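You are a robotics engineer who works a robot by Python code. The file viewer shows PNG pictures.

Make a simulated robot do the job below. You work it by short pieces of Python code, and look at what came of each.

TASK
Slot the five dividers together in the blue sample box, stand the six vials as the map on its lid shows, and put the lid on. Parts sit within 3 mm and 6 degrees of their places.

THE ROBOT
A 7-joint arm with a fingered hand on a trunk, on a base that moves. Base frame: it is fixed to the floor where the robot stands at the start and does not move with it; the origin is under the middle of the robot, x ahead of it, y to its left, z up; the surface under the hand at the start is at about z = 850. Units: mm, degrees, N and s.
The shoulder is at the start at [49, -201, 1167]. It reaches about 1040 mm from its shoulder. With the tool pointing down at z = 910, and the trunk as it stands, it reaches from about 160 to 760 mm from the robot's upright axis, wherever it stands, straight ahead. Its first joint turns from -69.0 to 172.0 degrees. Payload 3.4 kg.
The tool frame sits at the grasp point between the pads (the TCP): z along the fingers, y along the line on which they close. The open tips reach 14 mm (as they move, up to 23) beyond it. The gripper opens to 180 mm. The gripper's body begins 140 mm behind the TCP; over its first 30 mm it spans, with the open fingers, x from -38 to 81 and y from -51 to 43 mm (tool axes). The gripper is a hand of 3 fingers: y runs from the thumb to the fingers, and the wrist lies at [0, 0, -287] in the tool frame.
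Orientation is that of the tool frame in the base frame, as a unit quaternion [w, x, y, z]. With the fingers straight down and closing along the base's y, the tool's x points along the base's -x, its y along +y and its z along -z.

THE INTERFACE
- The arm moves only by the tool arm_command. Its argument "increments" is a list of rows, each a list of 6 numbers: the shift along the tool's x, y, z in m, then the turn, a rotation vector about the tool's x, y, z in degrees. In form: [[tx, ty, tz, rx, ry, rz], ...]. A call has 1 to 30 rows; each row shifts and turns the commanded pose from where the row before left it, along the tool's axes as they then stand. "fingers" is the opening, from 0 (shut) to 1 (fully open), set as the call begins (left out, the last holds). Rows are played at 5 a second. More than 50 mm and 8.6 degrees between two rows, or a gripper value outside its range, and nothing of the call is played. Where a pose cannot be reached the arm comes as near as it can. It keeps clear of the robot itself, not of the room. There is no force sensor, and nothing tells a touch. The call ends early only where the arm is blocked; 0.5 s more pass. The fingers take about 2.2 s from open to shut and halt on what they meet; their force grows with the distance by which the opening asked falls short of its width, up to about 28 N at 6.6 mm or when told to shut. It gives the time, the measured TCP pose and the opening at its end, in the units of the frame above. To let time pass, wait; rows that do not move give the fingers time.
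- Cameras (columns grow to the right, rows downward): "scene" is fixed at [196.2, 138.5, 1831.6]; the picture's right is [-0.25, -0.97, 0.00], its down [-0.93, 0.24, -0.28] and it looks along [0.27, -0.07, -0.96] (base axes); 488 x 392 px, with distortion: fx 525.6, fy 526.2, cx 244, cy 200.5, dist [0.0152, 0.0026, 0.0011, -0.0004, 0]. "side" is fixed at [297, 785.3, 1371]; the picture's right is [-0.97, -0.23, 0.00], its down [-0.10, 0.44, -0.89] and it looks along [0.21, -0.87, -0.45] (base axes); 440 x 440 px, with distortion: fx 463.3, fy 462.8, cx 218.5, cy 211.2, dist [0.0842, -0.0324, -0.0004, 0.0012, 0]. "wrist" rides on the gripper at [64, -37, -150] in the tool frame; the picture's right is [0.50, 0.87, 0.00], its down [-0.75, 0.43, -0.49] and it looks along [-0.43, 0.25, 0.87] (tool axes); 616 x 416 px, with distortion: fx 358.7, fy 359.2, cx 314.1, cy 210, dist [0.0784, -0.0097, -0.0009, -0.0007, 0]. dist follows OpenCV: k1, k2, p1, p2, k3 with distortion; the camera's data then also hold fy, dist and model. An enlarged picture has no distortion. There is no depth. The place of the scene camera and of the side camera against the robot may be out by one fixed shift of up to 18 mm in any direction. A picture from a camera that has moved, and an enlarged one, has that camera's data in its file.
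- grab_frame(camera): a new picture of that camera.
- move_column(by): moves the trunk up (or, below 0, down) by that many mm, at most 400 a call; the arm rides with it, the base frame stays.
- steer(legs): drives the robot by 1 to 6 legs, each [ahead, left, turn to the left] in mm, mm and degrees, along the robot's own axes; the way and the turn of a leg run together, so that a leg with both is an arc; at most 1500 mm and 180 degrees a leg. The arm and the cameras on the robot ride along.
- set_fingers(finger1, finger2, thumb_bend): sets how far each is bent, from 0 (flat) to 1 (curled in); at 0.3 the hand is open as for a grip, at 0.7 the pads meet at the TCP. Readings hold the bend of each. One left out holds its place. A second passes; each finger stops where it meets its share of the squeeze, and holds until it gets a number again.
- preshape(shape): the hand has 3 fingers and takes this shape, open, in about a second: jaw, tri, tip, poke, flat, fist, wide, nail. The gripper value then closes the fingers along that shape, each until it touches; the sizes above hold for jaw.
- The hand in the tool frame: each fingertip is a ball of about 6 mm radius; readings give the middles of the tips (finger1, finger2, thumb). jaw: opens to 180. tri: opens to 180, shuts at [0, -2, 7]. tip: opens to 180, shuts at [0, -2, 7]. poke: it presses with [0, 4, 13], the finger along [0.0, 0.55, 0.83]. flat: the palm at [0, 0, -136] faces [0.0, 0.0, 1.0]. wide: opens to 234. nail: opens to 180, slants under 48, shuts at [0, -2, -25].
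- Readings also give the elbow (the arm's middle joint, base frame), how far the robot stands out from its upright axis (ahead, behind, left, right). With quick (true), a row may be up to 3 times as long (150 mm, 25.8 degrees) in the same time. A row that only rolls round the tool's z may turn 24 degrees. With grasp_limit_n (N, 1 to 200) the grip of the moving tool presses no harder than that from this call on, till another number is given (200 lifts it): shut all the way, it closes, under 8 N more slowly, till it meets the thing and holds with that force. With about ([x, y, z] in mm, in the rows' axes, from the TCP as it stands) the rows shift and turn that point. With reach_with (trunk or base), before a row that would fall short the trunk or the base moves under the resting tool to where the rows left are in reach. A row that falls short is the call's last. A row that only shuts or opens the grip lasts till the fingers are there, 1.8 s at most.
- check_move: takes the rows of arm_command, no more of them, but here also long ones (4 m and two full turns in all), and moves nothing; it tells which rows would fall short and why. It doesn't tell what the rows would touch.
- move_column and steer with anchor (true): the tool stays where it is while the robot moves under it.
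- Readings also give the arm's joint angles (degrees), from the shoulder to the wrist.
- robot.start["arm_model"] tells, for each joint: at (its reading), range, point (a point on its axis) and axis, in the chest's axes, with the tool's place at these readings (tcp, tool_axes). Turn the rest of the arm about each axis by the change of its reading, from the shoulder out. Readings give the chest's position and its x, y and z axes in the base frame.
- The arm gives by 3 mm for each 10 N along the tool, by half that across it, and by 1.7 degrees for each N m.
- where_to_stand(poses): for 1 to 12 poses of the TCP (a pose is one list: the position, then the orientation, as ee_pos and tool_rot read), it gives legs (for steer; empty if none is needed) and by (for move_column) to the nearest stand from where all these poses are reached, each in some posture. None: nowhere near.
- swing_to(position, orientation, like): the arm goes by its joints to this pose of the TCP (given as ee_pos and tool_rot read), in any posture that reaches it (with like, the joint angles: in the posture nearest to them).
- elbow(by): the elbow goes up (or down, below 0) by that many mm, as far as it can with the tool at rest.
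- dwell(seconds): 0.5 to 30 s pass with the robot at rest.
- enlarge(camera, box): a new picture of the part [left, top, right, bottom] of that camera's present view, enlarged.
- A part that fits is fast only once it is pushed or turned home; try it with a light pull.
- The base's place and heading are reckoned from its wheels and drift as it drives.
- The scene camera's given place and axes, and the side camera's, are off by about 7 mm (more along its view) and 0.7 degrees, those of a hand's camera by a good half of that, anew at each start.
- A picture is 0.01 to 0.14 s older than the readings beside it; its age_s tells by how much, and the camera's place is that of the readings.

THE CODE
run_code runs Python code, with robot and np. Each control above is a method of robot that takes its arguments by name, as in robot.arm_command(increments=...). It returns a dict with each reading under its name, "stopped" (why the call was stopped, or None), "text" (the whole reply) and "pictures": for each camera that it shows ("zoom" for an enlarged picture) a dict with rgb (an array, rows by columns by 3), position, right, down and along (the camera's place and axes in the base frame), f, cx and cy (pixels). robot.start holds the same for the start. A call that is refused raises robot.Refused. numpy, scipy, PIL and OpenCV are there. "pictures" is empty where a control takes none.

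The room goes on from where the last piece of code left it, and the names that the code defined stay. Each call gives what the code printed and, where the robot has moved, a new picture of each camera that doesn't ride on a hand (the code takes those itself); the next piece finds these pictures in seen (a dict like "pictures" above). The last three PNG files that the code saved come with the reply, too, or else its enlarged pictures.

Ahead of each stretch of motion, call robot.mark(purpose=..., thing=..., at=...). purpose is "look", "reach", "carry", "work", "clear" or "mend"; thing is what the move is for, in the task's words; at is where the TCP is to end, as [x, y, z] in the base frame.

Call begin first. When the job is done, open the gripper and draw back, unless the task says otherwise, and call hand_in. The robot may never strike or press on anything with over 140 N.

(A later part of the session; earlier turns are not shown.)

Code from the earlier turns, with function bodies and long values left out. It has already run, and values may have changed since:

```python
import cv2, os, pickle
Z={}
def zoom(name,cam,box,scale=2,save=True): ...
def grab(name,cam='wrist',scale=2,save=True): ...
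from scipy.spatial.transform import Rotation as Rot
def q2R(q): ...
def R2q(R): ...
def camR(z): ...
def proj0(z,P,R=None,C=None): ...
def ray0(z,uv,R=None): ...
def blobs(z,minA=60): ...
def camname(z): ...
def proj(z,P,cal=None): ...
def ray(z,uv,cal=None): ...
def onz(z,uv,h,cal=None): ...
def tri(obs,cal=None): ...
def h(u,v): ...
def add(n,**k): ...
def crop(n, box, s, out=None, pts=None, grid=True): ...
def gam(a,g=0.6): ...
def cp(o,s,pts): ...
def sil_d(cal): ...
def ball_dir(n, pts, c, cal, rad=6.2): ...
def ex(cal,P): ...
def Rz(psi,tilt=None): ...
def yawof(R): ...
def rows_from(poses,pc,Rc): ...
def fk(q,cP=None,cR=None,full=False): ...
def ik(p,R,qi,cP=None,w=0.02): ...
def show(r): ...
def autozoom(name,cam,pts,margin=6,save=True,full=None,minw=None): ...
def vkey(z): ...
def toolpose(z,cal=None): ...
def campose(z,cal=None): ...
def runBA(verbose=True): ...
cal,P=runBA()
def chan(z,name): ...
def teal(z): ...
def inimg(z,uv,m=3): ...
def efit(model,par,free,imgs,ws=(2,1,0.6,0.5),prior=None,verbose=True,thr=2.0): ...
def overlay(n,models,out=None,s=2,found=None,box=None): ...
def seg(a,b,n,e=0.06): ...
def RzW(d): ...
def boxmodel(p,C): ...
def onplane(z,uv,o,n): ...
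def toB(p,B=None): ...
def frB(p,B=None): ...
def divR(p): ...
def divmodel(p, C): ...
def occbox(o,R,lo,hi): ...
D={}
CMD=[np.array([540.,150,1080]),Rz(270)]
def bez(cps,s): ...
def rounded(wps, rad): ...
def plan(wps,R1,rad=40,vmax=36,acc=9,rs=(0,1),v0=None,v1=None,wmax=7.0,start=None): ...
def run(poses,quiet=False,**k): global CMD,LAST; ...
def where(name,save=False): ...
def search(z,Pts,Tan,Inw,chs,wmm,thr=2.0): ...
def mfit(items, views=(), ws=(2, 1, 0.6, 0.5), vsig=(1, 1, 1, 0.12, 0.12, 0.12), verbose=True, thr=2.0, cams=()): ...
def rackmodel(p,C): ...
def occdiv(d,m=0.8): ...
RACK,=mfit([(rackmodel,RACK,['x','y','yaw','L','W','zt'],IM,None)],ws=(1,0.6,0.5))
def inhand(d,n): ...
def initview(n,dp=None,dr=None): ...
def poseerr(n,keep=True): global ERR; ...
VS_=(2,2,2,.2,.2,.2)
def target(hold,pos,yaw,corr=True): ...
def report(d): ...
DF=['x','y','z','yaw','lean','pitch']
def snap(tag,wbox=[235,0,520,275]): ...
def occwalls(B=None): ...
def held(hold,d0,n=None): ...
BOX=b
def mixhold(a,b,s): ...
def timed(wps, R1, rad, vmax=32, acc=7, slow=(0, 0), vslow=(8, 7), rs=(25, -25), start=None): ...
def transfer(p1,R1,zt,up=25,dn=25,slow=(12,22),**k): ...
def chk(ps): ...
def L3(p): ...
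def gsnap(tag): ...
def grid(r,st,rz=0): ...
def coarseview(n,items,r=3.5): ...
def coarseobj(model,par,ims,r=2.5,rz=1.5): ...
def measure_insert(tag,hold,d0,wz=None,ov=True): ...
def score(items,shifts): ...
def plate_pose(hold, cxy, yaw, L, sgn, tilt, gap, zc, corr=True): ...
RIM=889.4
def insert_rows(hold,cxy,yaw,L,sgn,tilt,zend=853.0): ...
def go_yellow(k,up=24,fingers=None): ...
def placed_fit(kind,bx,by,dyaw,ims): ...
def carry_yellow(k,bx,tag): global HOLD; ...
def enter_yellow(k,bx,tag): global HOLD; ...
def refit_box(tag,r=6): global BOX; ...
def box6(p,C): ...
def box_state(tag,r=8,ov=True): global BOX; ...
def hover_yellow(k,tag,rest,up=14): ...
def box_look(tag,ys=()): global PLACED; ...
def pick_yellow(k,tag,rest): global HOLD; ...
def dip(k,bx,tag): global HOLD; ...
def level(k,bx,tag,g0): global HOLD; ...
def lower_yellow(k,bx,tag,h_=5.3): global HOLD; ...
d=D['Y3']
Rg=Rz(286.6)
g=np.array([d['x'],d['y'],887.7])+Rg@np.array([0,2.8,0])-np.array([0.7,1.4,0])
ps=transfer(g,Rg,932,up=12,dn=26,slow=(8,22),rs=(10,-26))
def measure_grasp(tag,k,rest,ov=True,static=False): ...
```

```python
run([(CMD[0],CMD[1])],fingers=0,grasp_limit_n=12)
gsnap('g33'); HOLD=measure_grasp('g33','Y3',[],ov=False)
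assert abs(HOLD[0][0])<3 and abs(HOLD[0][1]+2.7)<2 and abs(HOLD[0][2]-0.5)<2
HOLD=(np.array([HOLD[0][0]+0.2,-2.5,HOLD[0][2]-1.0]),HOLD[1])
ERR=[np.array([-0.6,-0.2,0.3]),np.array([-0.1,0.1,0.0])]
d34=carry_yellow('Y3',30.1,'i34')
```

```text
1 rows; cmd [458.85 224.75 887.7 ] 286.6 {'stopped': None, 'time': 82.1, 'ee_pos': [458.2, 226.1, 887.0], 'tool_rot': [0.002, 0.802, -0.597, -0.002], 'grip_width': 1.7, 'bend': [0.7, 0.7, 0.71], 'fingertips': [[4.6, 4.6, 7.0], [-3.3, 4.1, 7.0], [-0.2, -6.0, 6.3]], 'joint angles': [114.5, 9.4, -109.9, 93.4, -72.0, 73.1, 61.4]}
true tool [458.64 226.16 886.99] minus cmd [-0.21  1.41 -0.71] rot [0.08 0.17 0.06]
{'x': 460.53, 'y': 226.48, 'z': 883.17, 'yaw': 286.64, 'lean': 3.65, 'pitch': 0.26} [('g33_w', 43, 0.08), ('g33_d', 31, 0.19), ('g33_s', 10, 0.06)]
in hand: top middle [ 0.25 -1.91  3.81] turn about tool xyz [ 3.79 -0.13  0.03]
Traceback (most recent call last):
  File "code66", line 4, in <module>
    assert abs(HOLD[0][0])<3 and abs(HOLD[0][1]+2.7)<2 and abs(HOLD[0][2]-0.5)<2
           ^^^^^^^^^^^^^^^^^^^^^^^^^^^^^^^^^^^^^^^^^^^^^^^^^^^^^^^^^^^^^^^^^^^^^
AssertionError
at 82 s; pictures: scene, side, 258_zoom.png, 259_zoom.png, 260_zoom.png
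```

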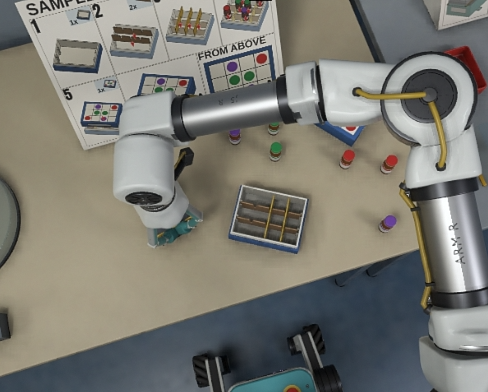

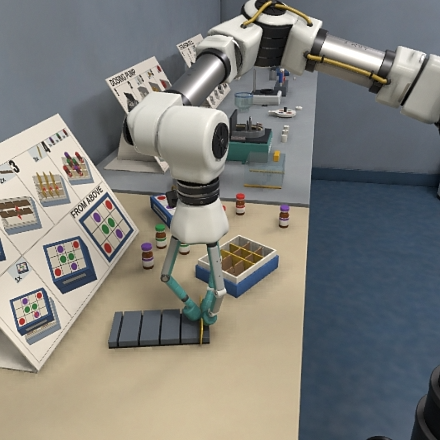

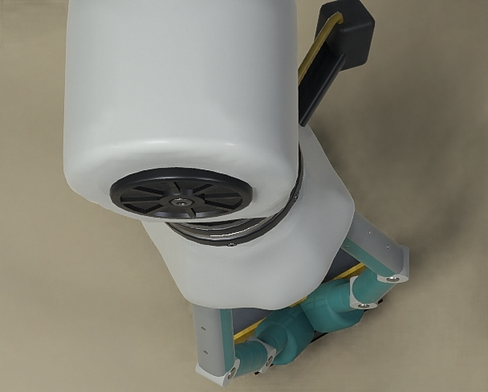

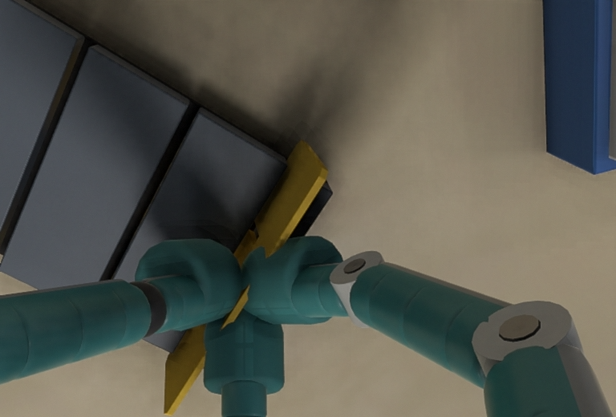

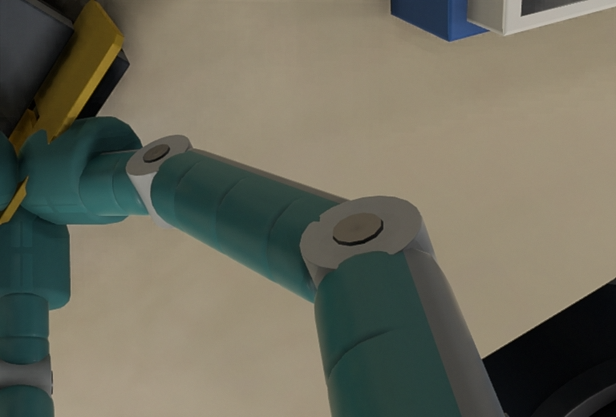

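```python
zoom('c33_d','side',[170,290,230,350],save=False)
ims=['g33_w','g33_d','g33_s','c33_d']; best=[]
for lean in(0,2,4,6):
    d=dict(D['Y3']); d.update(lean=lean,z=886.); G=grid(3,0.5,1); s=score([(divmodel,d,ims)],G); best.append((s.max(),lean,G[s.argmax()]))
print(best); b=max(best,key=lambda t:t[0]); d=dict(D['Y3']); d.update(lean=b[1],z=886+b[2][2],x=d['x']+b[2][0],y=d['y']+b[2][1])
d,=mfit([(divmodel,d,DF,ims,{'lean':3,'pitch':2})],ws=(1,0.6,0.5)); HOLD=inhand(d,'g33_w')
overlay('g33_w',[(divmodel,d),(rackmodel,RACK)]); overlay('c33_d',[(divmodel,d),(rackmodel,RACK)])
```

```text
[(np.float64(48.23589534677679), 0, array([-2.,  0.,  0.])), (np.float64(57.56136263909218), 2, array([-2. , -0.5,  1. ])), (np.float64(66.30973863224361), 4, array([-2.5, -0.5,  1. ])), (np.float64(66.25409445208311), 6, array([-3. , -0.5,  1. ]))]
{'x': 459.58, 'y': 226.44, 'z': 886.77, 'yaw': 286.5, 'lean': 5.29, 'pitch': -0.23} [('g33_w', 39, 0.03), ('g33_d', 37, 0.13), ('g33_s', 10, 0.07), ('c33_d', 38, 0.05)]
in hand: top middle [ 0.01 -0.98  0.22] turn about tool xyz [5.43 0.36 0.14]
at 82 s; pictures: g33_w_ov.png, c33_d_ov.png
```

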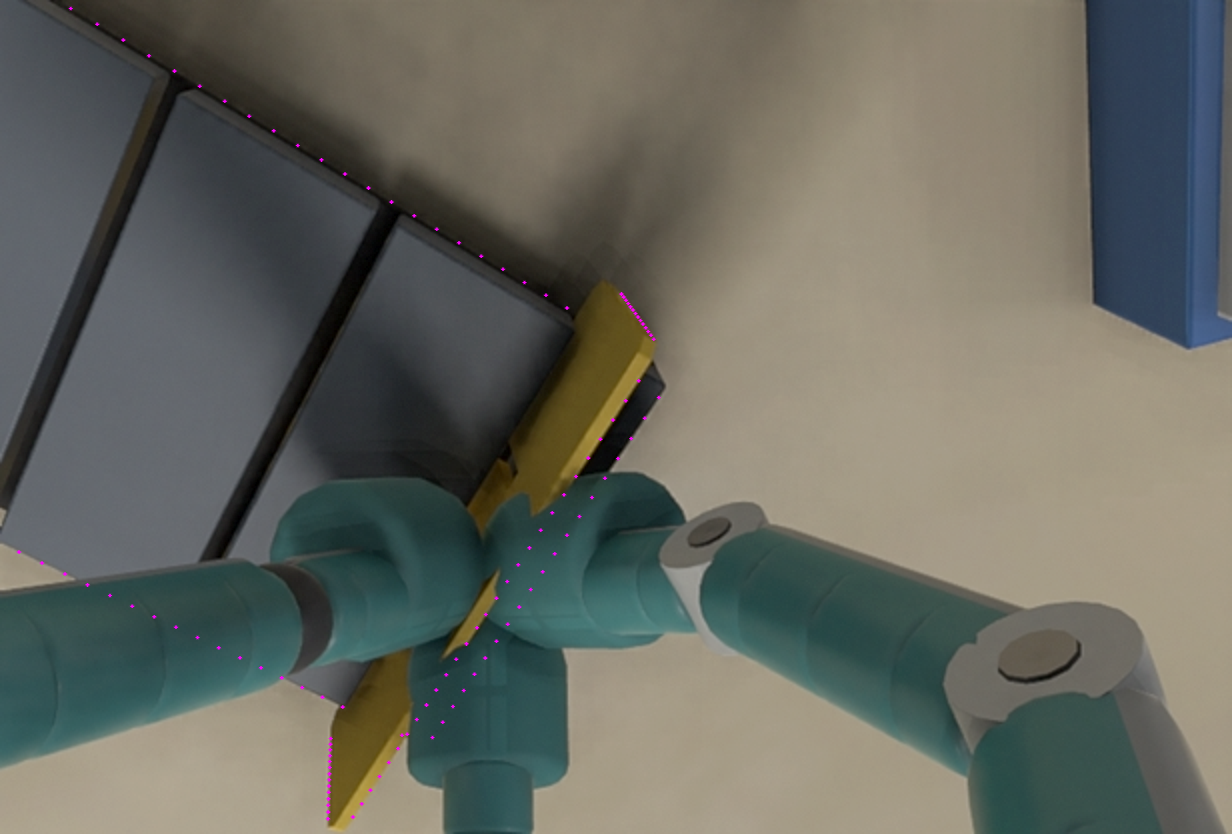

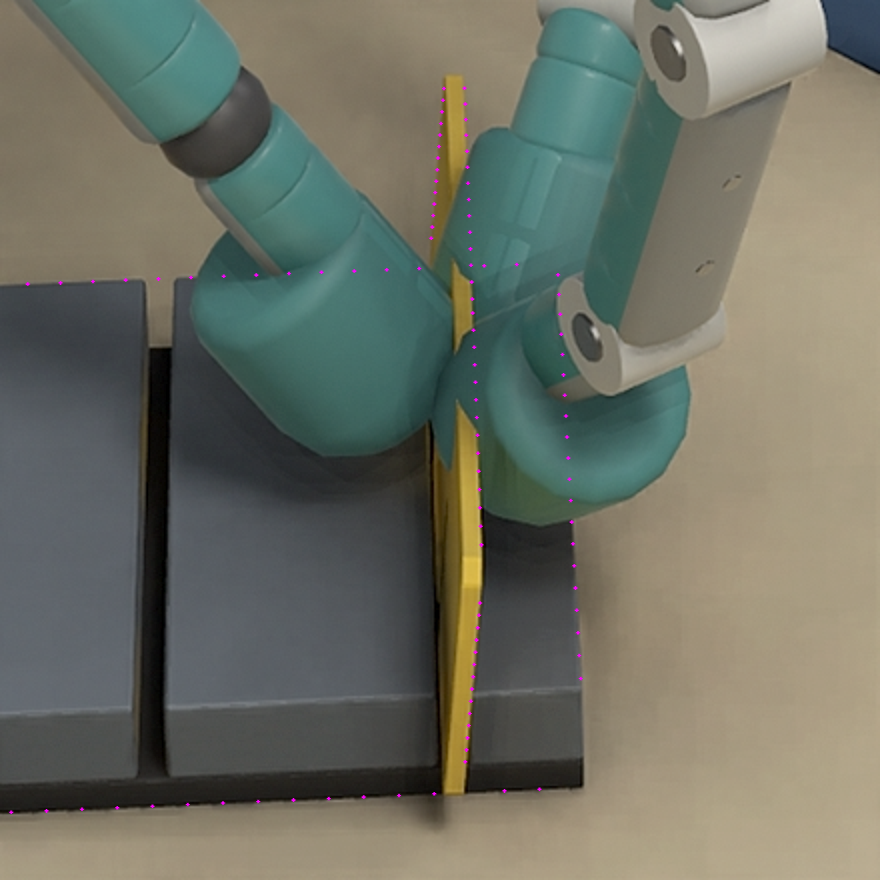

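```python
HOLD=(np.array([0.2,-1.3,-0.8]),Rot.from_rotvec(np.radians([4.0,0,0.1])).as_matrix()@np.diag([1,-1,-1.]))
ERR=[np.array([-0.6,-0.2,0.3]),np.array([-0.1,0.1,0.0])]
d34=carry_yellow('Y3',30.1,'i34')
```

```text
13 rows; cmd [447.71  79.44 929.34] 332.75 {'stopped': None, 'time': 85.2, 'ee_pos': [448.5, 79.1, 929.5], 'tool_rot': [0.043, 0.97, -0.237, 0.028], 'grip_width': 1.7, 'bend': [0.7, 0.7, 0.71], 'fingertips': [[4.6, 4.6, 7.0], [-3.3, 4.1, 7.0], [-0.1, -6.7, 6.0]], 'joint angles': [117.1, 28.3, -106.4, 108.3, -77.3, 83.8, 13.7]}
{'x': 434.83, 'y': 53.23, 'yaw': 62.67} [('i34_d', 277, 0.19), ('i34_s', 274, 0.06)]
{} [('i34_w', 255, 0.06)]
view [ 0.46 -0.24 -1.02 -0.19 -0.    0.12]
true tool [448.4   79.17 929.17] minus cmd [ 0.69 -0.27 -0.17] rot [-0.4  -0.06 -0.01]
predicted
box frame: top mid [ 3.0630e+01 -3.0000e-01  9.2988e+02] bottom ends [[30.52, -46.06, 901.22], [30.52, 40.69, 894.72]] yaw-box -0.0 lean -0.19 pitch -4.28
{'x': 449.39, 'y': 80.0, 'z': 929.56, 'yaw': 333.08, 'lean': -0.57, 'pitch': -3.63} [('i34_w', 63, 0.07), ('i34_d', 73, 0.07), ('i34_s', 36, 0.07)]
box frame: top mid [ 3.0460e+01 -6.4000e-01  9.2956e+02] bottom ends [[30.47, -46.08, 900.38], [29.84, 40.74, 894.88]] yaw-box 0.42 lean -0.57 pitch -3.63
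in hand: top middle [ 0.52 -1.16 -0.44] turn about tool xyz [ 3.65 -0.64 -0.34]
at 85 s; pictures: scene, side, i34_w_ov.png, i34_d_ov.png
```

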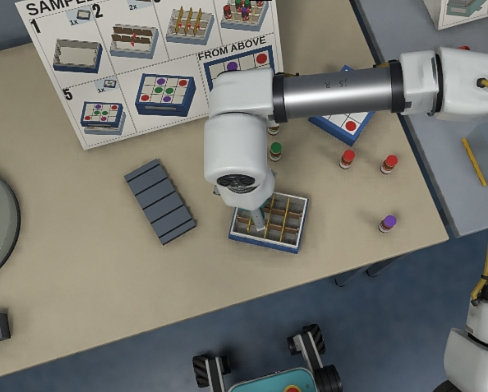

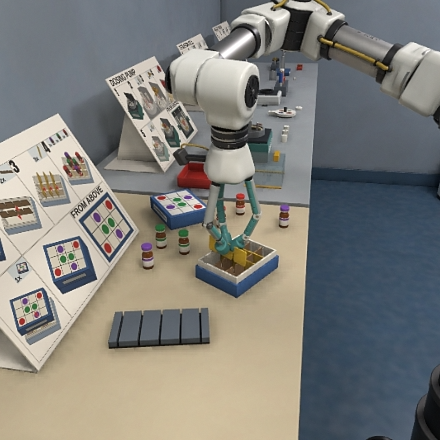

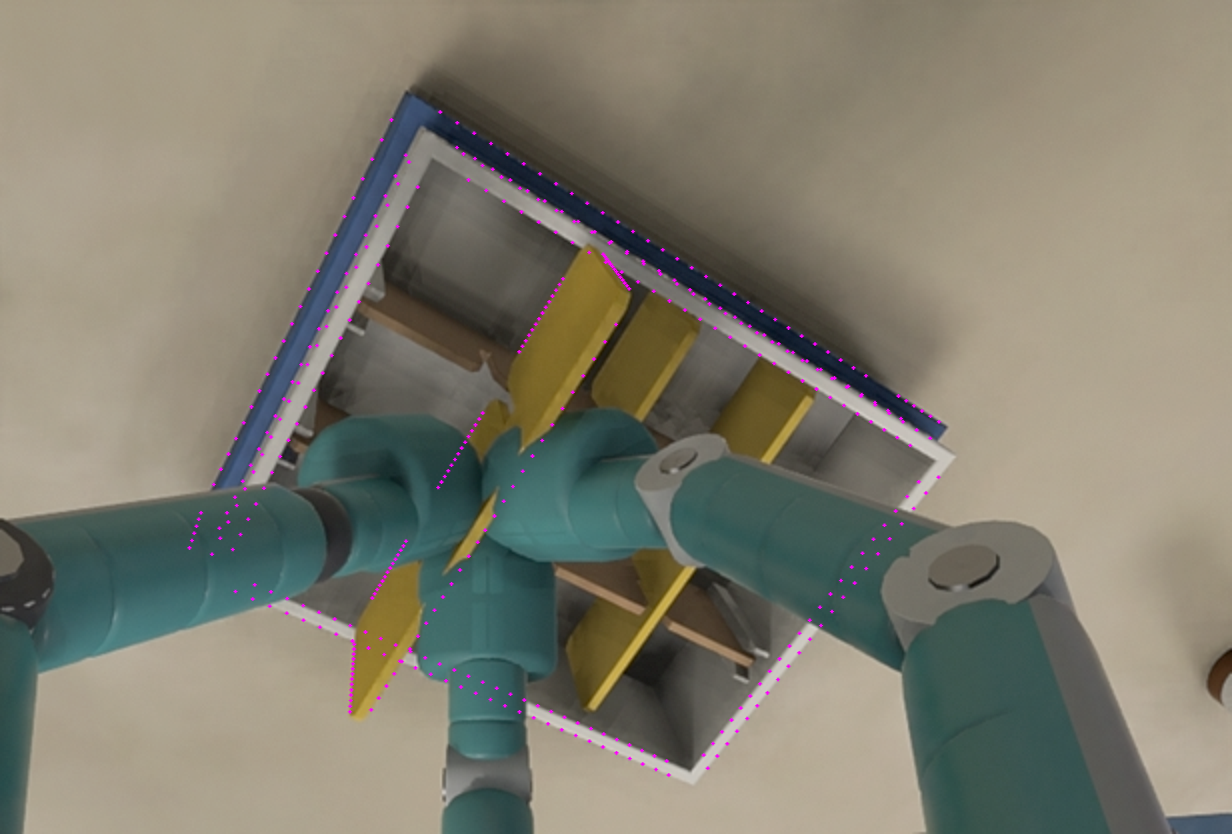

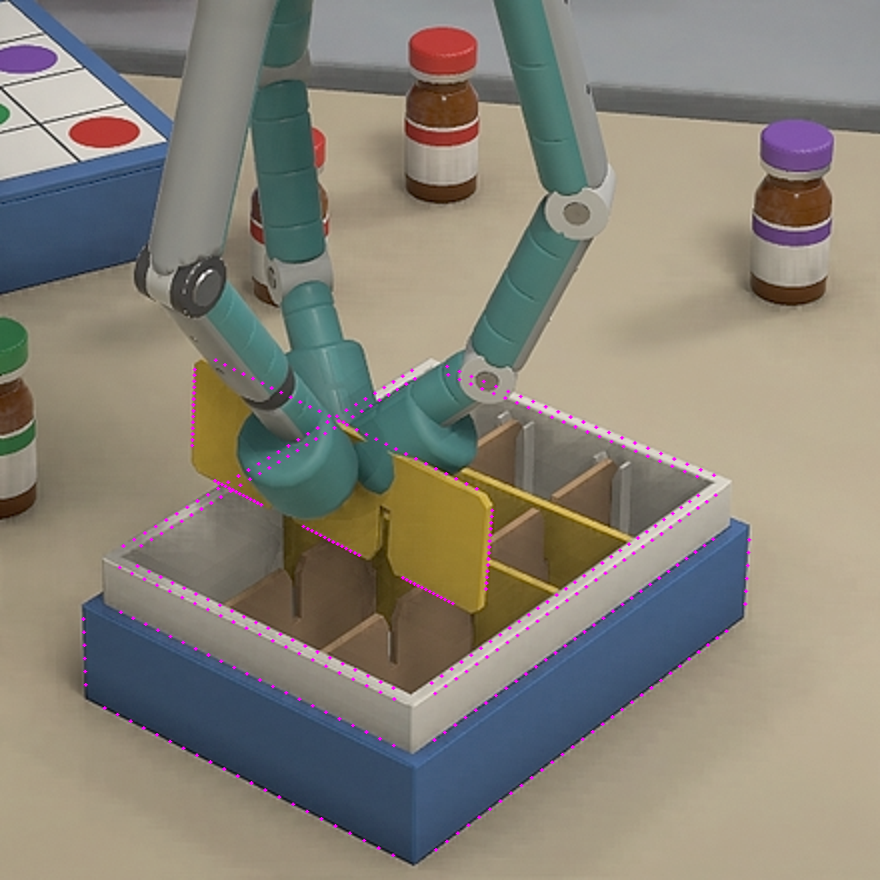

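```python
f=lambda t,g,z:plate_pose(HOLD,(29.8,0),BOX['yaw']+270,43.5,-1,t,g,z)
run([f(3.9,2.6,RIM+3),f(4,2.2,RIM-1),f(4,1.6,RIM-4.0),f(4,0.4,RIM-4.6),f(3.8,-0.1,RIM-4.7),f(2.3,-0.1,RIM-5.0),f(0.7,0.1,RIM-5.7),f(0,0.3,RIM-8),f(0,0.4,RIM-11)])
snap('i35',[215,0,520,300]); d35,HOLD=measure_insert('i35',HOLD,D['Y3'])
```

```text
9 rows; cmd [446.68  79.24 910.2 ] 332.35 {'stopped': None, 'time': 87.5, 'ee_pos': [446.0, 79.8, 911.3], 'tool_rot': [0.029, 0.97, -0.24, -0.003], 'grip_width': 1.7, 'bend': [0.7, 0.7, 0.71], 'fingertips': [[4.6, 4.6, 7.0], [-3.3, 4.1, 7.0], [-0.1, -6.7, 6.0]], 'joint angles': [114.6, 29.9, -107.4, 107.5, -76.6, 81.3, 11.4]}
{'x': 434.14, 'y': 53.65, 'yaw': 62.98} [('i35_d', 283, 0.21), ('i35_s', 272, 0.06)]
{} [('i35_w', 257, 0.07)]
view [-0.42 -0.23 -0.64  0.01  0.48  0.05]
true tool [446.76  78.76 909.61] minus cmd [ 0.08 -0.48 -0.59] rot [ 0.14  0.28 -0.03]
predicted
box frame: top mid [ 2.9280e+01 -3.8000e-01  9.0999e+02] bottom ends [[29.2, -43.57, 877.57], [29.72, 43.43, 878.41]] yaw-box -0.34 lean 0.32 pitch 0.55
{'x': 447.51, 'y': 79.66, 'z': 910.44, 'yaw': 332.79, 'lean': 0.4, 'pitch': 0.19} [('i35_w', 62, 0.07), ('i35_d', 59, 0.11), ('i35_s', 33, 0.11)]
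box frame: top mid [ 2.9250e+01 -1.0000e-01  9.1044e+02] bottom ends [[29.33, -43.49, 878.3], [29.62, 43.51, 878.59]] yaw-box -0.19 lean 0.4 pitch 0.19
in hand: top middle [ 0.25 -1.1  -0.9 ] turn about tool xyz [ 3.72 -0.27 -0.48]
at 87 s; pictures: scene, side, i35_w_ov.png, i35_d_ov.png
```

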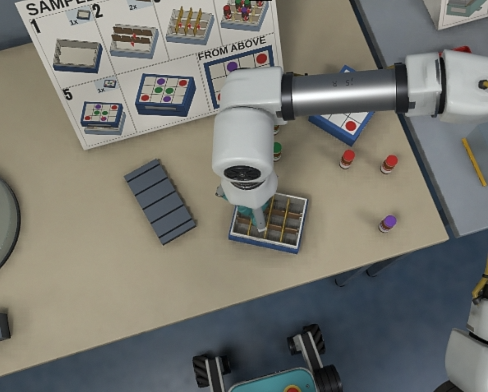

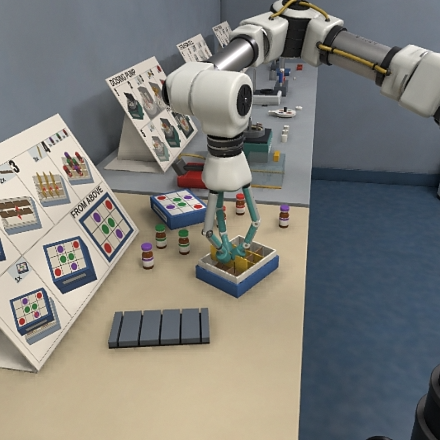

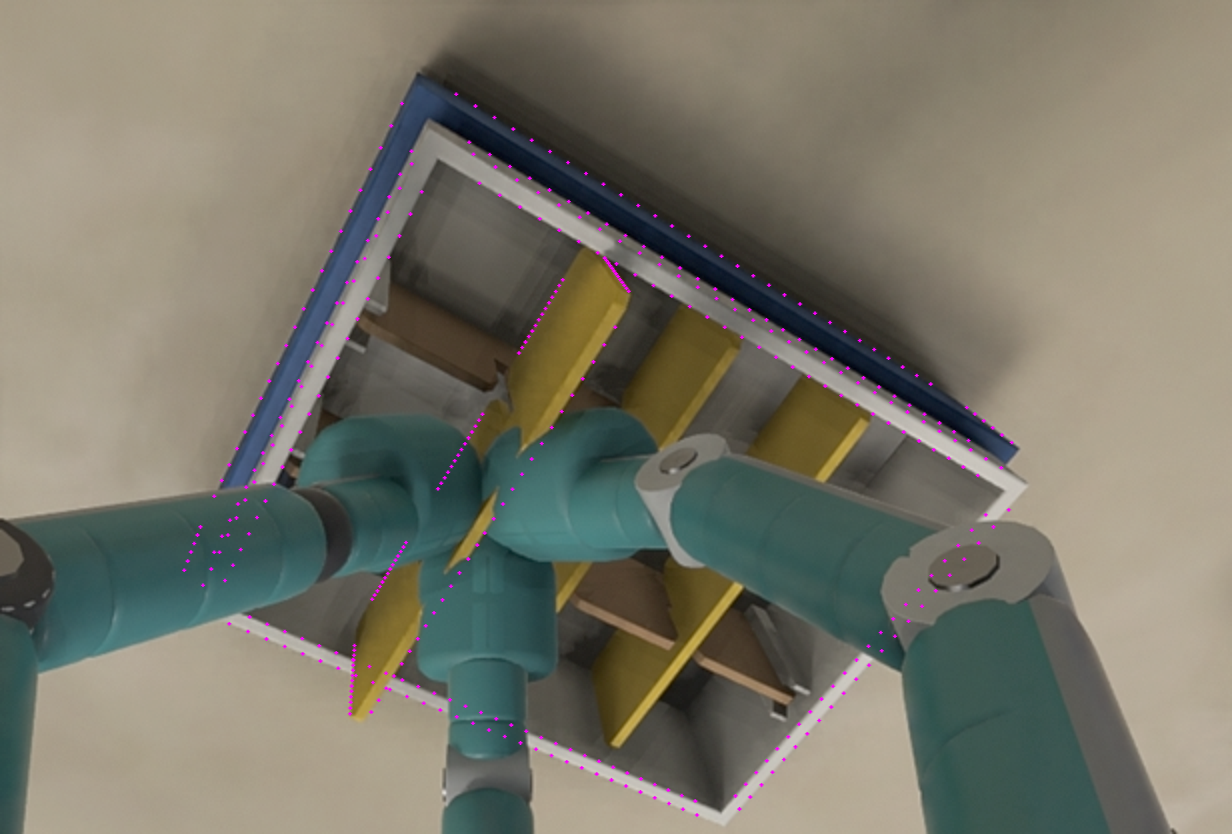

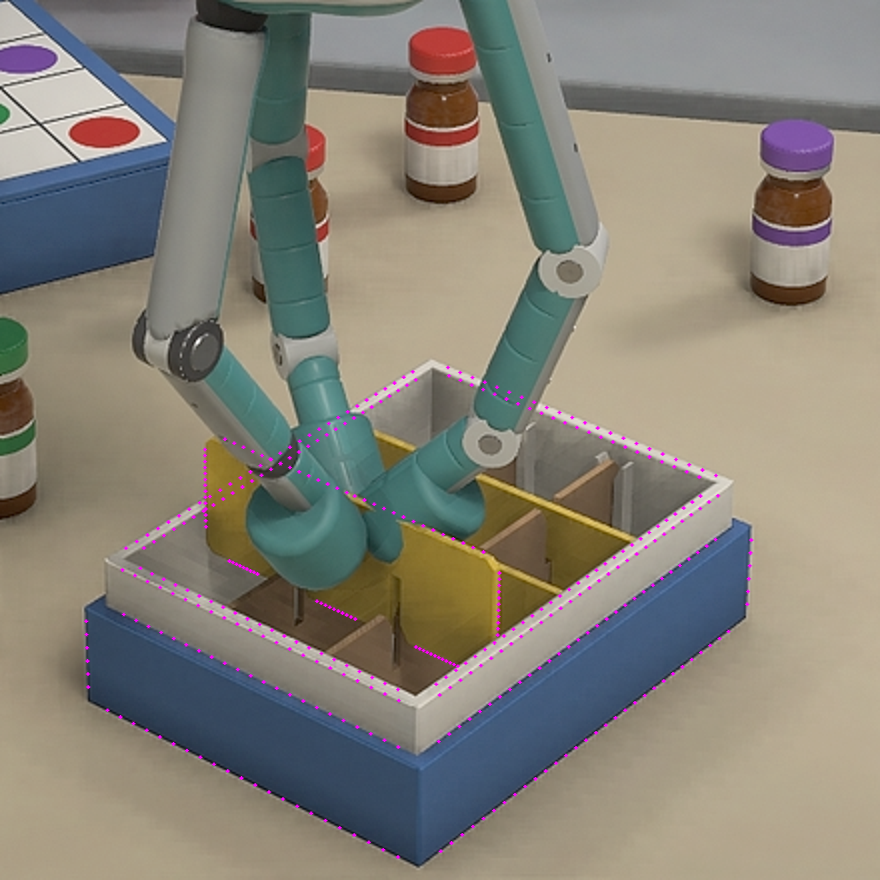

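```python
pb,Rb=target(HOLD,frB([30.0,0,885.8+5.8+6.5-HOLD[0][2]]),BOX['yaw']+270); c=CMD[0]
run(timed([[pb[0],pb[1],c[2]-3],pb],Rb,[(1.5,1.5)],vmax=3.5,acc=2.5,rs=(0,-6)))
snap('i36',[215,0,520,300]); d36,H36=measure_insert('i36',HOLD,D['Y3'],ov=False)
dp=held(HOLD,D['Y3'],'i36_w'); q=toB([dp['x'],dp['y'],dp['z']]); assert abs(q[0]-30)<1.6 and q[2]<900.5 and abs(d36['pitch'])<2.5
robot.mark(purpose='clear',thing='yellow divider',at=L3(CMD[0]+[0,0,25]))
run([(CMD[0]+[0,0,0.5],CMD[1])],fingers=14/180)
zoom('c37_d','side',[195,232,260,297]); zoom('c37_w','wrist',[240,70,440,270])
```

```text
4 rows; cmd [446.93  79.95 898.76] 332.54 {'stopped': None, 'time': 88.7, 'ee_pos': [445.9, 79.7, 899.0], 'tool_rot': [0.032, 0.971, -0.235, -0.003], 'grip_width': 1.7, 'bend': [0.7, 0.7, 0.71], 'fingertips': [[4.6, 4.6, 7.0], [-3.3, 4.1, 7.0], [-0.1, -6.7, 6.0]], 'joint angles': [113.6, 29.2, -107.9, 107.1, -77.6, 80.9, 11.3]}
{'x': 434.14, 'y': 53.65, 'yaw': 62.99} [('i36_d', 286, 0.21), ('i36_s', 275, 0.06)]
{} [('i36_w', 251, 0.06)]
view [-0.78  0.33 -1.35 -0.02  0.31  0.06]
true tool [447.35  79.89 898.09] minus cmd [ 0.42 -0.06 -0.67] rot [0.05 0.39 0.26]
predicted
box frame: top mid [ 3.0530e+01 -1.0000e-01  8.9891e+02] bottom ends [[30.67, -43.57, 866.87], [30.24, 43.43, 866.95]] yaw-box 0.29 lean -0.13 pitch 0.05
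{'x': 448.03, 'y': 80.69, 'z': 897.63, 'yaw': 333.15, 'lean': -0.12, 'pitch': -0.64} [('i36_w', 51, 0.05), ('i36_d', 24, 0.06), ('i36_s', 27, 0.05)]
box frame: top mid [ 3.0400e+01 -9.0000e-02  8.9763e+02] bottom ends [[30.46, -43.95, 866.12], [30.21, 43.05, 865.14]] yaw-box 0.16 lean -0.12 pitch -0.64
in hand: top middle [ 0.23 -1.05  0.39] turn about tool xyz [ 3.74  0.42 -0.34]
1 rows; cmd [446.93  79.95 899.26] 332.54 {'stopped': None, 'time': 89.8, 'ee_pos': [446.6, 80.0, 899.6], 'tool_rot': [0.032, 0.971, -0.235, -0.003], 'grip_width': 14.5, 'bend': [0.67, 0.67, 0.67], 'fingertips': [[11.4, 7.1, 7.4], [-11.2, 6.6, 7.2], [-0.8, -13.6, 6.7]], 'joint angles': [113.6, 29.1, -107.9, 107.2, -77.6, 80.9, 11.4]}
at 90 s; pictures: scene, side, c37_d.png, c37_w.png
```

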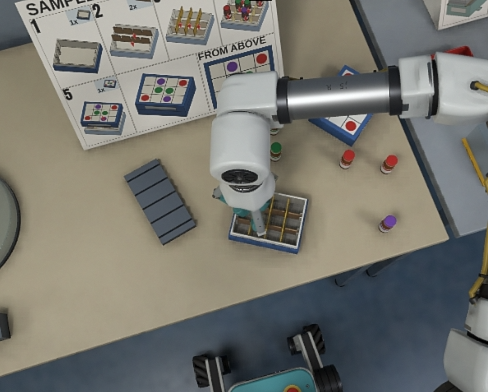

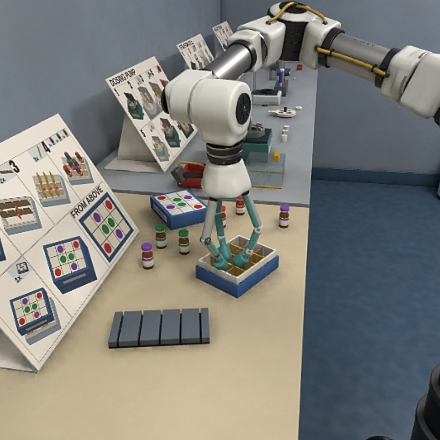

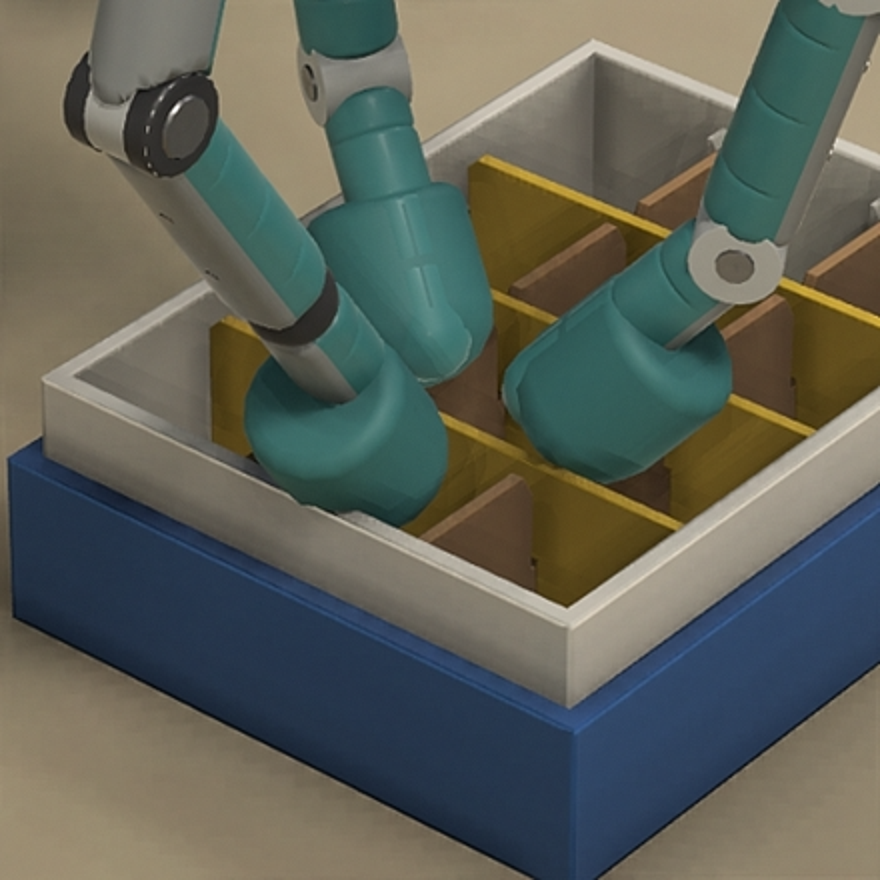

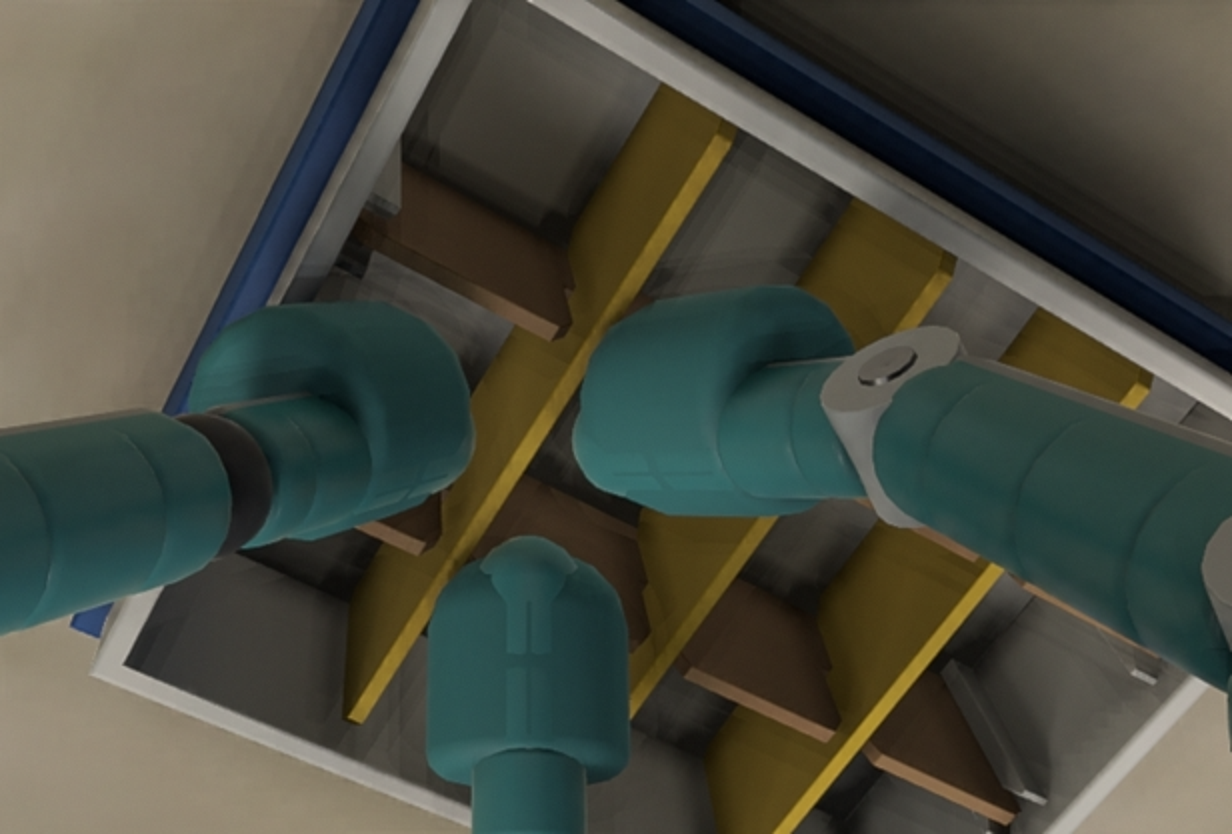

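```python
def vialR(p): return Rot.from_rotvec(np.radians([p['ax'],p['ay'],0])).as_matrix()
def vialmodel(p,C):
    R=vialR(p); o=np.array([p['x'],p['y'],p['z']]); Cl=None if C is None else R.T@(C-o)
    if Cl is not None: p['_az']=p.get('_azs',{}); 
    th=np.radians(np.arange(0,360,4.)); n=np.c_[np.cos(th),np.sin(th),0*th]; t=np.c_[-np.sin(th),np.cos(th),0*th]; up=np.array([0,0,1.])
    Ps=[];Ts=[];Is=[];ch=[];vi=[]
    def ring(r,z,inw,c,mode):
        q=n*r+up*z; Ps.append(q);Ts.append(t);Is.append(inw);ch.extend([c]*len(q))
        if Cl is None: vi.append(np.zeros(len(q),bool)); return
        f=((Cl-q)*n).sum(1)/np.linalg.norm((Cl-q)[:,:2],axis=1)
        if mode=='far': v=f<-0.12
        elif mode=='near': v=f>0.12
        else: v=np.abs(f)<0.036
        vi.append(v)
    col=p['col']; rc,rb,H=p['rc'],p['rb'],p['H']
    ring(rc-0.25,-0.15,-n,col,'far'); ring(rc-0.1,-p['hc'],-n+up,col,'near'); ring(rb-0.4,-H+0.3,-n+up,'-L','near')
    for r,zs,c in[(rc,[-1.5,-2.5,-3.5,-4.5,-5.5],col),(rb,[-H+2,-H+3,-H+4],'-L'),(rb,[-H+21,-H+22,-H+23],col)]:
        for z in zs: ring(r,z,-n,c,'side'); Ts[-1]=np.tile(up,(len(n),1))
    Pl=np.vstack(Ps); Pw=Pl@R.T+o; vis=np.concatenate(vi)
    if C is not None:
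        for zc,r in[(0,rc),(-p['hc'],rc),(-H+30,rb)]:   # hidden behind the upper parts
            d=Cl-Pl; s=(zc-Pl[:,2])/d[:,2]; q=Pl+d*s[:,None]; vis&=~((s>1e-3)&(np.linalg.norm(q[:,:2],axis=1)<r-0.3)&(Pl[:,2]<zc-3))
        for oc in p.get('occ',[]): vis&=~oc(Pw,C)
    return Pw,np.vstack(Ts)@R.T,np.vstack(Is)@R.T,ch,vis
V={}
init={'G1':('g',556.8,5.3,['v_s1','vial_d','box_w1','box_w0']),'G2':('g',611.4,-6.2,['v_s1','vial_d']),'P1':('p',610.8,72.6,['v_s1','vial_d','brd_w0']),
'R1':('r',507.2,-122.4,['v_s2','vial_d2','lid_w0']),'R2':('r',477.1,-196.1,['v_s2','vial_d2']),'P2':('p',367.3,-155.2,['v_s3','vial_d2'])}
for k,(c,x,y,ims) in init.items():
    v=dict(col=c,x=x,y=y+1.3,z=901.,ax=0,ay=0,rc=10.2,hc=7.5,rb=11.2,H=51.)
    v=coarseobj(vialmodel,v,ims,2.5,3); v['H']=v['z']-850
    V[k],=mfit([(vialmodel,v,['x','y','z','rc','hc','rb','H'],ims,{'hc':1})],ws=(2,1.2,0.6,0.5))
overlay('vial_d',[(vialmodel,V[k]) for k in V]); overlay('v_s1',[(vialmodel,V[k]) for k in V])
```

```text
{'x': 558.07, 'y': 6.15, 'z': 900.26, 'rc': 10.31, 'hc': 7.5, 'rb': 11.29, 'H': 50.14} [('v_s1', 73, 0.06), ('vial_d', 94, 0.07), ('box_w1', 68, 0.05), ('box_w0', 77, 0.05)]
{'x': 612.95, 'y': -5.54, 'z': 900.2, 'rc': 10.34, 'hc': 7.5, 'rb': 11.23, 'H': 50.26} [('v_s1', 77, 0.04), ('vial_d', 95, 0.06)]
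{'x': 612.38, 'y': 73.65, 'z': 899.31, 'rc': 10.23, 'hc': 6.63, 'rb': 11.24, 'H': 49.27} [('v_s1', 146, 0.06), ('vial_d', 148, 0.05), ('brd_w0', 104, 0.04)]
{'x': 508.34, 'y': -122.1, 'z': 899.48, 'rc': 10.25, 'hc': 6.72, 'rb': 11.23, 'H': 49.42} [('v_s2', 141, 0.08), ('vial_d2', 146, 0.06), ('lid_w0', 99, 0.09)]
{'x': 478.07, 'y': -196.16, 'z': 899.52, 'rc': 10.25, 'hc': 6.69, 'rb': 11.18, 'H': 49.48} [('v_s2', 140, 0.07), ('vial_d2', 151, 0.09)]
{'x': 367.76, 'y': -154.97, 'z': 899.83, 'rc': 10.3, 'hc': 6.73, 'rb': 11.25, 'H': 49.48} [('v_s3', 140, 0.06), ('vial_d2', 147, 0.08)]
at 90 s; pictures: vial_d_ov.png, v_s1_ov.png
```

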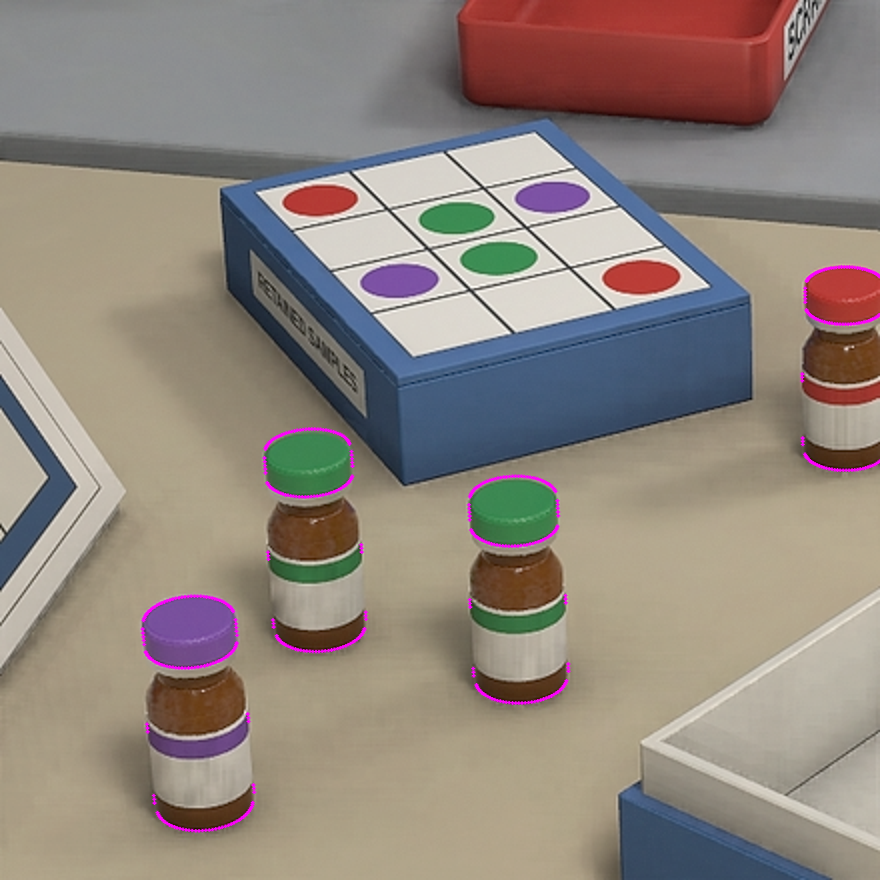

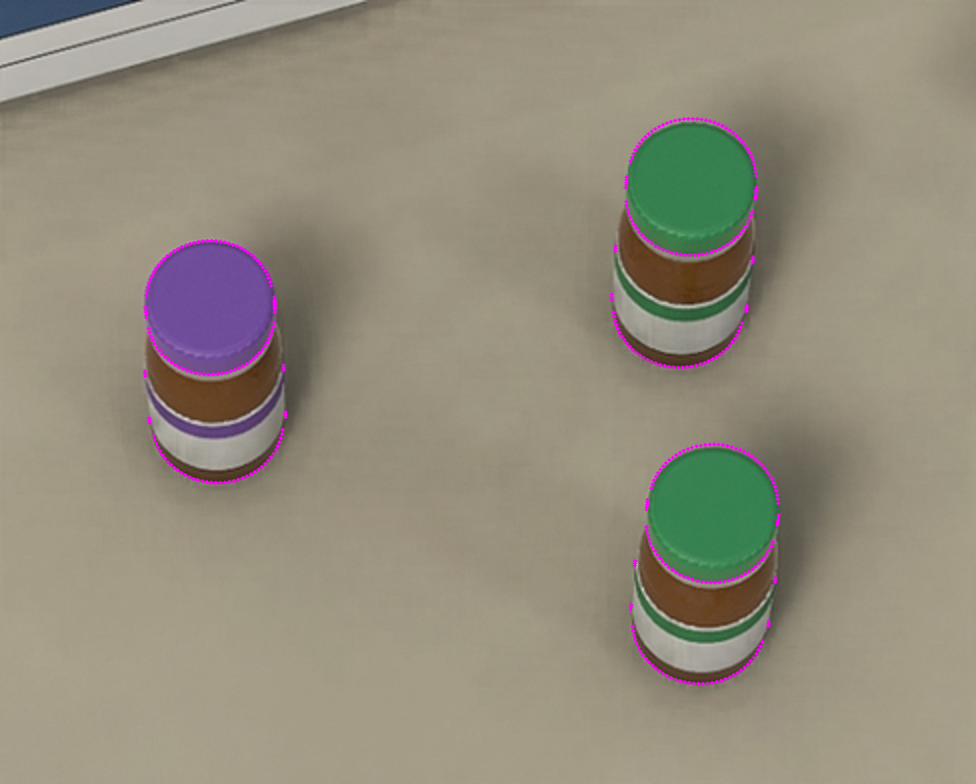

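```python
def teal(z):
    if '_teal2' not in z:
        a=z['rgb'].astype(float)+4; s=a.sum(2)
        m=((a[...,1]-a[...,0])/s>0.075)&((a[...,2]-a[...,0])/s>0.06)&((a[...,2]-a[...,1])/s<0.05)&((a[...,1]-a[...,2])/s<0.09)
        m=cv2.morphologyEx(m.astype(np.uint8),cv2.MORPH_OPEN,np.ones((5,5),np.uint8))
        z['_teal2']=cv2.dilate(m,np.ones((7,7),np.uint8))>0
    return z['_teal2']
for k,(c,x,y,ims) in init.items():
    V[k].update(rc=10.25,hc=6.7,rb=11.22,H=49.5,z=899.5)
    V[k],=mfit([(vialmodel,V[k],['x','y','z'],ims,None)],ws=(1,0.6,0.5))
lc=(P['Lgf']+P['Lgn'])/2; u=P['Lrf']-P['Lrn']; ly=np.degrees(np.arctan2(*(P['Lgf']-P['Lgn'])[[1,0]]))
for k in ['Lrf','Lrn','Lpl','Lpr','Lgf','Lgn']: print(k,(RzW(ly).T@(P[k]-lc))[:2].round(1))
def reach_vial(k,psi,tag,zt=945,up=14,op=34,dn=22):
    v=V[k]; g=np.array([v['x'],v['y'],899.5-3.6+7.0])-np.array([0.4,0.3,-0.7])
    ps=transfer(g,Rz(psi),zt,up=up,dn=dn,slow=(8,16),rs=(8,-dn)); chk(ps)
    robot.mark(purpose='reach',thing={'g':'green','p':'purple','r':'red'}[v['col']]+' vial',at=L3(g))
    return ps
def vsnap(tag,c):
    pts=[c+np.array([a,b,e]) for a in(-25,25) for b in(-25,25) for e in(-55,15)]
    autozoom(tag+'_d','side',pts,2,save=False,full=Z['sd0']); autozoom(tag+'_s','scene',pts,2,save=False,full=Z['sc0']); zoom(tag+'_w','wrist',[215,90,415,260],save=False)
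def at_vial(k,tag):
    v=V[k]; c=np.array([v['x'],v['y'],v['z']]); vsnap(tag,c); W=[tag+'_w']
    initview(W[0],[0.4,0.3,-0.7],[0.1,0.2,0.1]); coarseview(W[0],[(vialmodel,v,W)])
    mfit([(vialmodel,v,[],W,None)],views=W,ws=(1.2,0.6,0.5),vsig=(3,3,2,.1,.1,.1)); p,R=poseerr(W[0])
    o=R.T@(c-p); print('cap top in tool',o.round(2)); overlay(W[0],[(vialmodel,v)]); overlay(tag+'_d',[(vialmodel,v)]); return o
ps=reach_vial('G1',300,'v38',zt=940)
# the fingers start opening only once they are clear of the dividers
run(ps[:3],quiet=True); run(ps[3:],fingers=34/180)
o=at_vial('G1','v38'); box_look('b38',[-30,0,30])
```

```text
{'x': 558.07, 'y': 6.14, 'z': 899.43} [('v_s1', 134, 0.07), ('vial_d', 146, 0.05), ('box_w1', 101, 0.09), ('box_w0', 87, 0.07)]
{'x': 612.93, 'y': -5.5, 'z': 899.36} [('v_s1', 139, 0.08), ('vial_d', 146, 0.06)]
{'x': 612.37, 'y': 73.63, 'z': 899.39} [('v_s1', 142, 0.07), ('vial_d', 148, 0.07), ('brd_w0', 105, 0.07)]
{'x': 508.34, 'y': -122.1, 'z': 899.49} [('v_s2', 141, 0.08), ('vial_d2', 146, 0.06), ('lid_w0', 99, 0.08)]
{'x': 478.07, 'y': -196.18, 'z': 899.53} [('v_s2', 140, 0.06), ('vial_d2', 151, 0.09)]
{'x': 367.78, 'y': -154.95, 'z': 899.82} [('v_s3', 140, 0.07), ('vial_d2', 147, 0.08)]
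Lrf [43.7 29.1]
Lrn [-43.6 -29.1]
Lpl [-14.5  29.1]
Lpr [ 14.5 -29.1]
Lgf [14.5  0. ]
Lgn [-14.5   0. ]
9 rows; cmd [557.67   5.84 903.6 ] 300.0 {'stopped': None, 'time': 93.3, 'ee_pos': [557.2, 5.4, 903.6], 'tool_rot': [0.002, 0.866, -0.5, 0.001], 'grip_width': 34.2, 'bend': [0.62, 0.63, 0.62], 'fingertips': [[20.5, 12.9, 7.2], [-19.8, 12.0, 7.2], [0.2, -23.5, 7.1]], 'joint angles': [113.8, 36.6, -110.6, 92.6, -76.4, 80.3, 22.2]}
{} [('v38_w', 136, 0.05)]
view [ 0.52 -0.43 -1.28 -0.   -0.01  0.  ]
true tool [557.93   5.8  903.31] minus cmd [ 0.27 -0.03 -0.29] rot [-0.14  0.06  0.  ]
cap top in tool [-0.23 -0.29  3.89]
{'x': 434.13, 'y': 53.66, 'yaw': 62.98} [('b38_d', 324, 0.15), ('b38_s', 324, 0.05)]
box frame: top mid [-7.0000e-02 -1.4930e+01  8.8605e+02] bottom ends [[-58.57, -15.0, 854.05], [58.43, -15.01, 854.05]] yaw-box -0.0 lean 0.14 pitch -0.0
box frame: top mid [5.5000e-01 1.5240e+01 8.8616e+02] bottom ends [[-57.95, 15.16, 854.15], [59.05, 15.16, 854.17]] yaw-box 0.0 lean 0.14 pitch 0.01
box frame: top mid [-2.967e+01 -1.700e-01  8.859e+02] bottom ends [[-29.69, -43.62, 853.83], [-30.35, 43.38, 853.97]] yaw-box 0.43 lean -0.64 pitch 0.09
box frame: top mid [-2.6000e-01 -0.0000e+00  8.8587e+02] bottom ends [[0.34, -43.46, 853.82], [0.36, 43.54, 853.93]] yaw-box -0.01 lean 1.09 pitch 0.07
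box frame: top mid [2.9550e+01 3.0000e-02 8.8589e+02] bottom ends [[30.98, -43.44, 853.88], [31.52, 43.56, 854.0]] yaw-box -0.35 lean 3.04 pitch 0.08
at 93 s; pictures: scene, side, v38_d_ov.png, b38_s_ov.png, b38_d_ov.png
```

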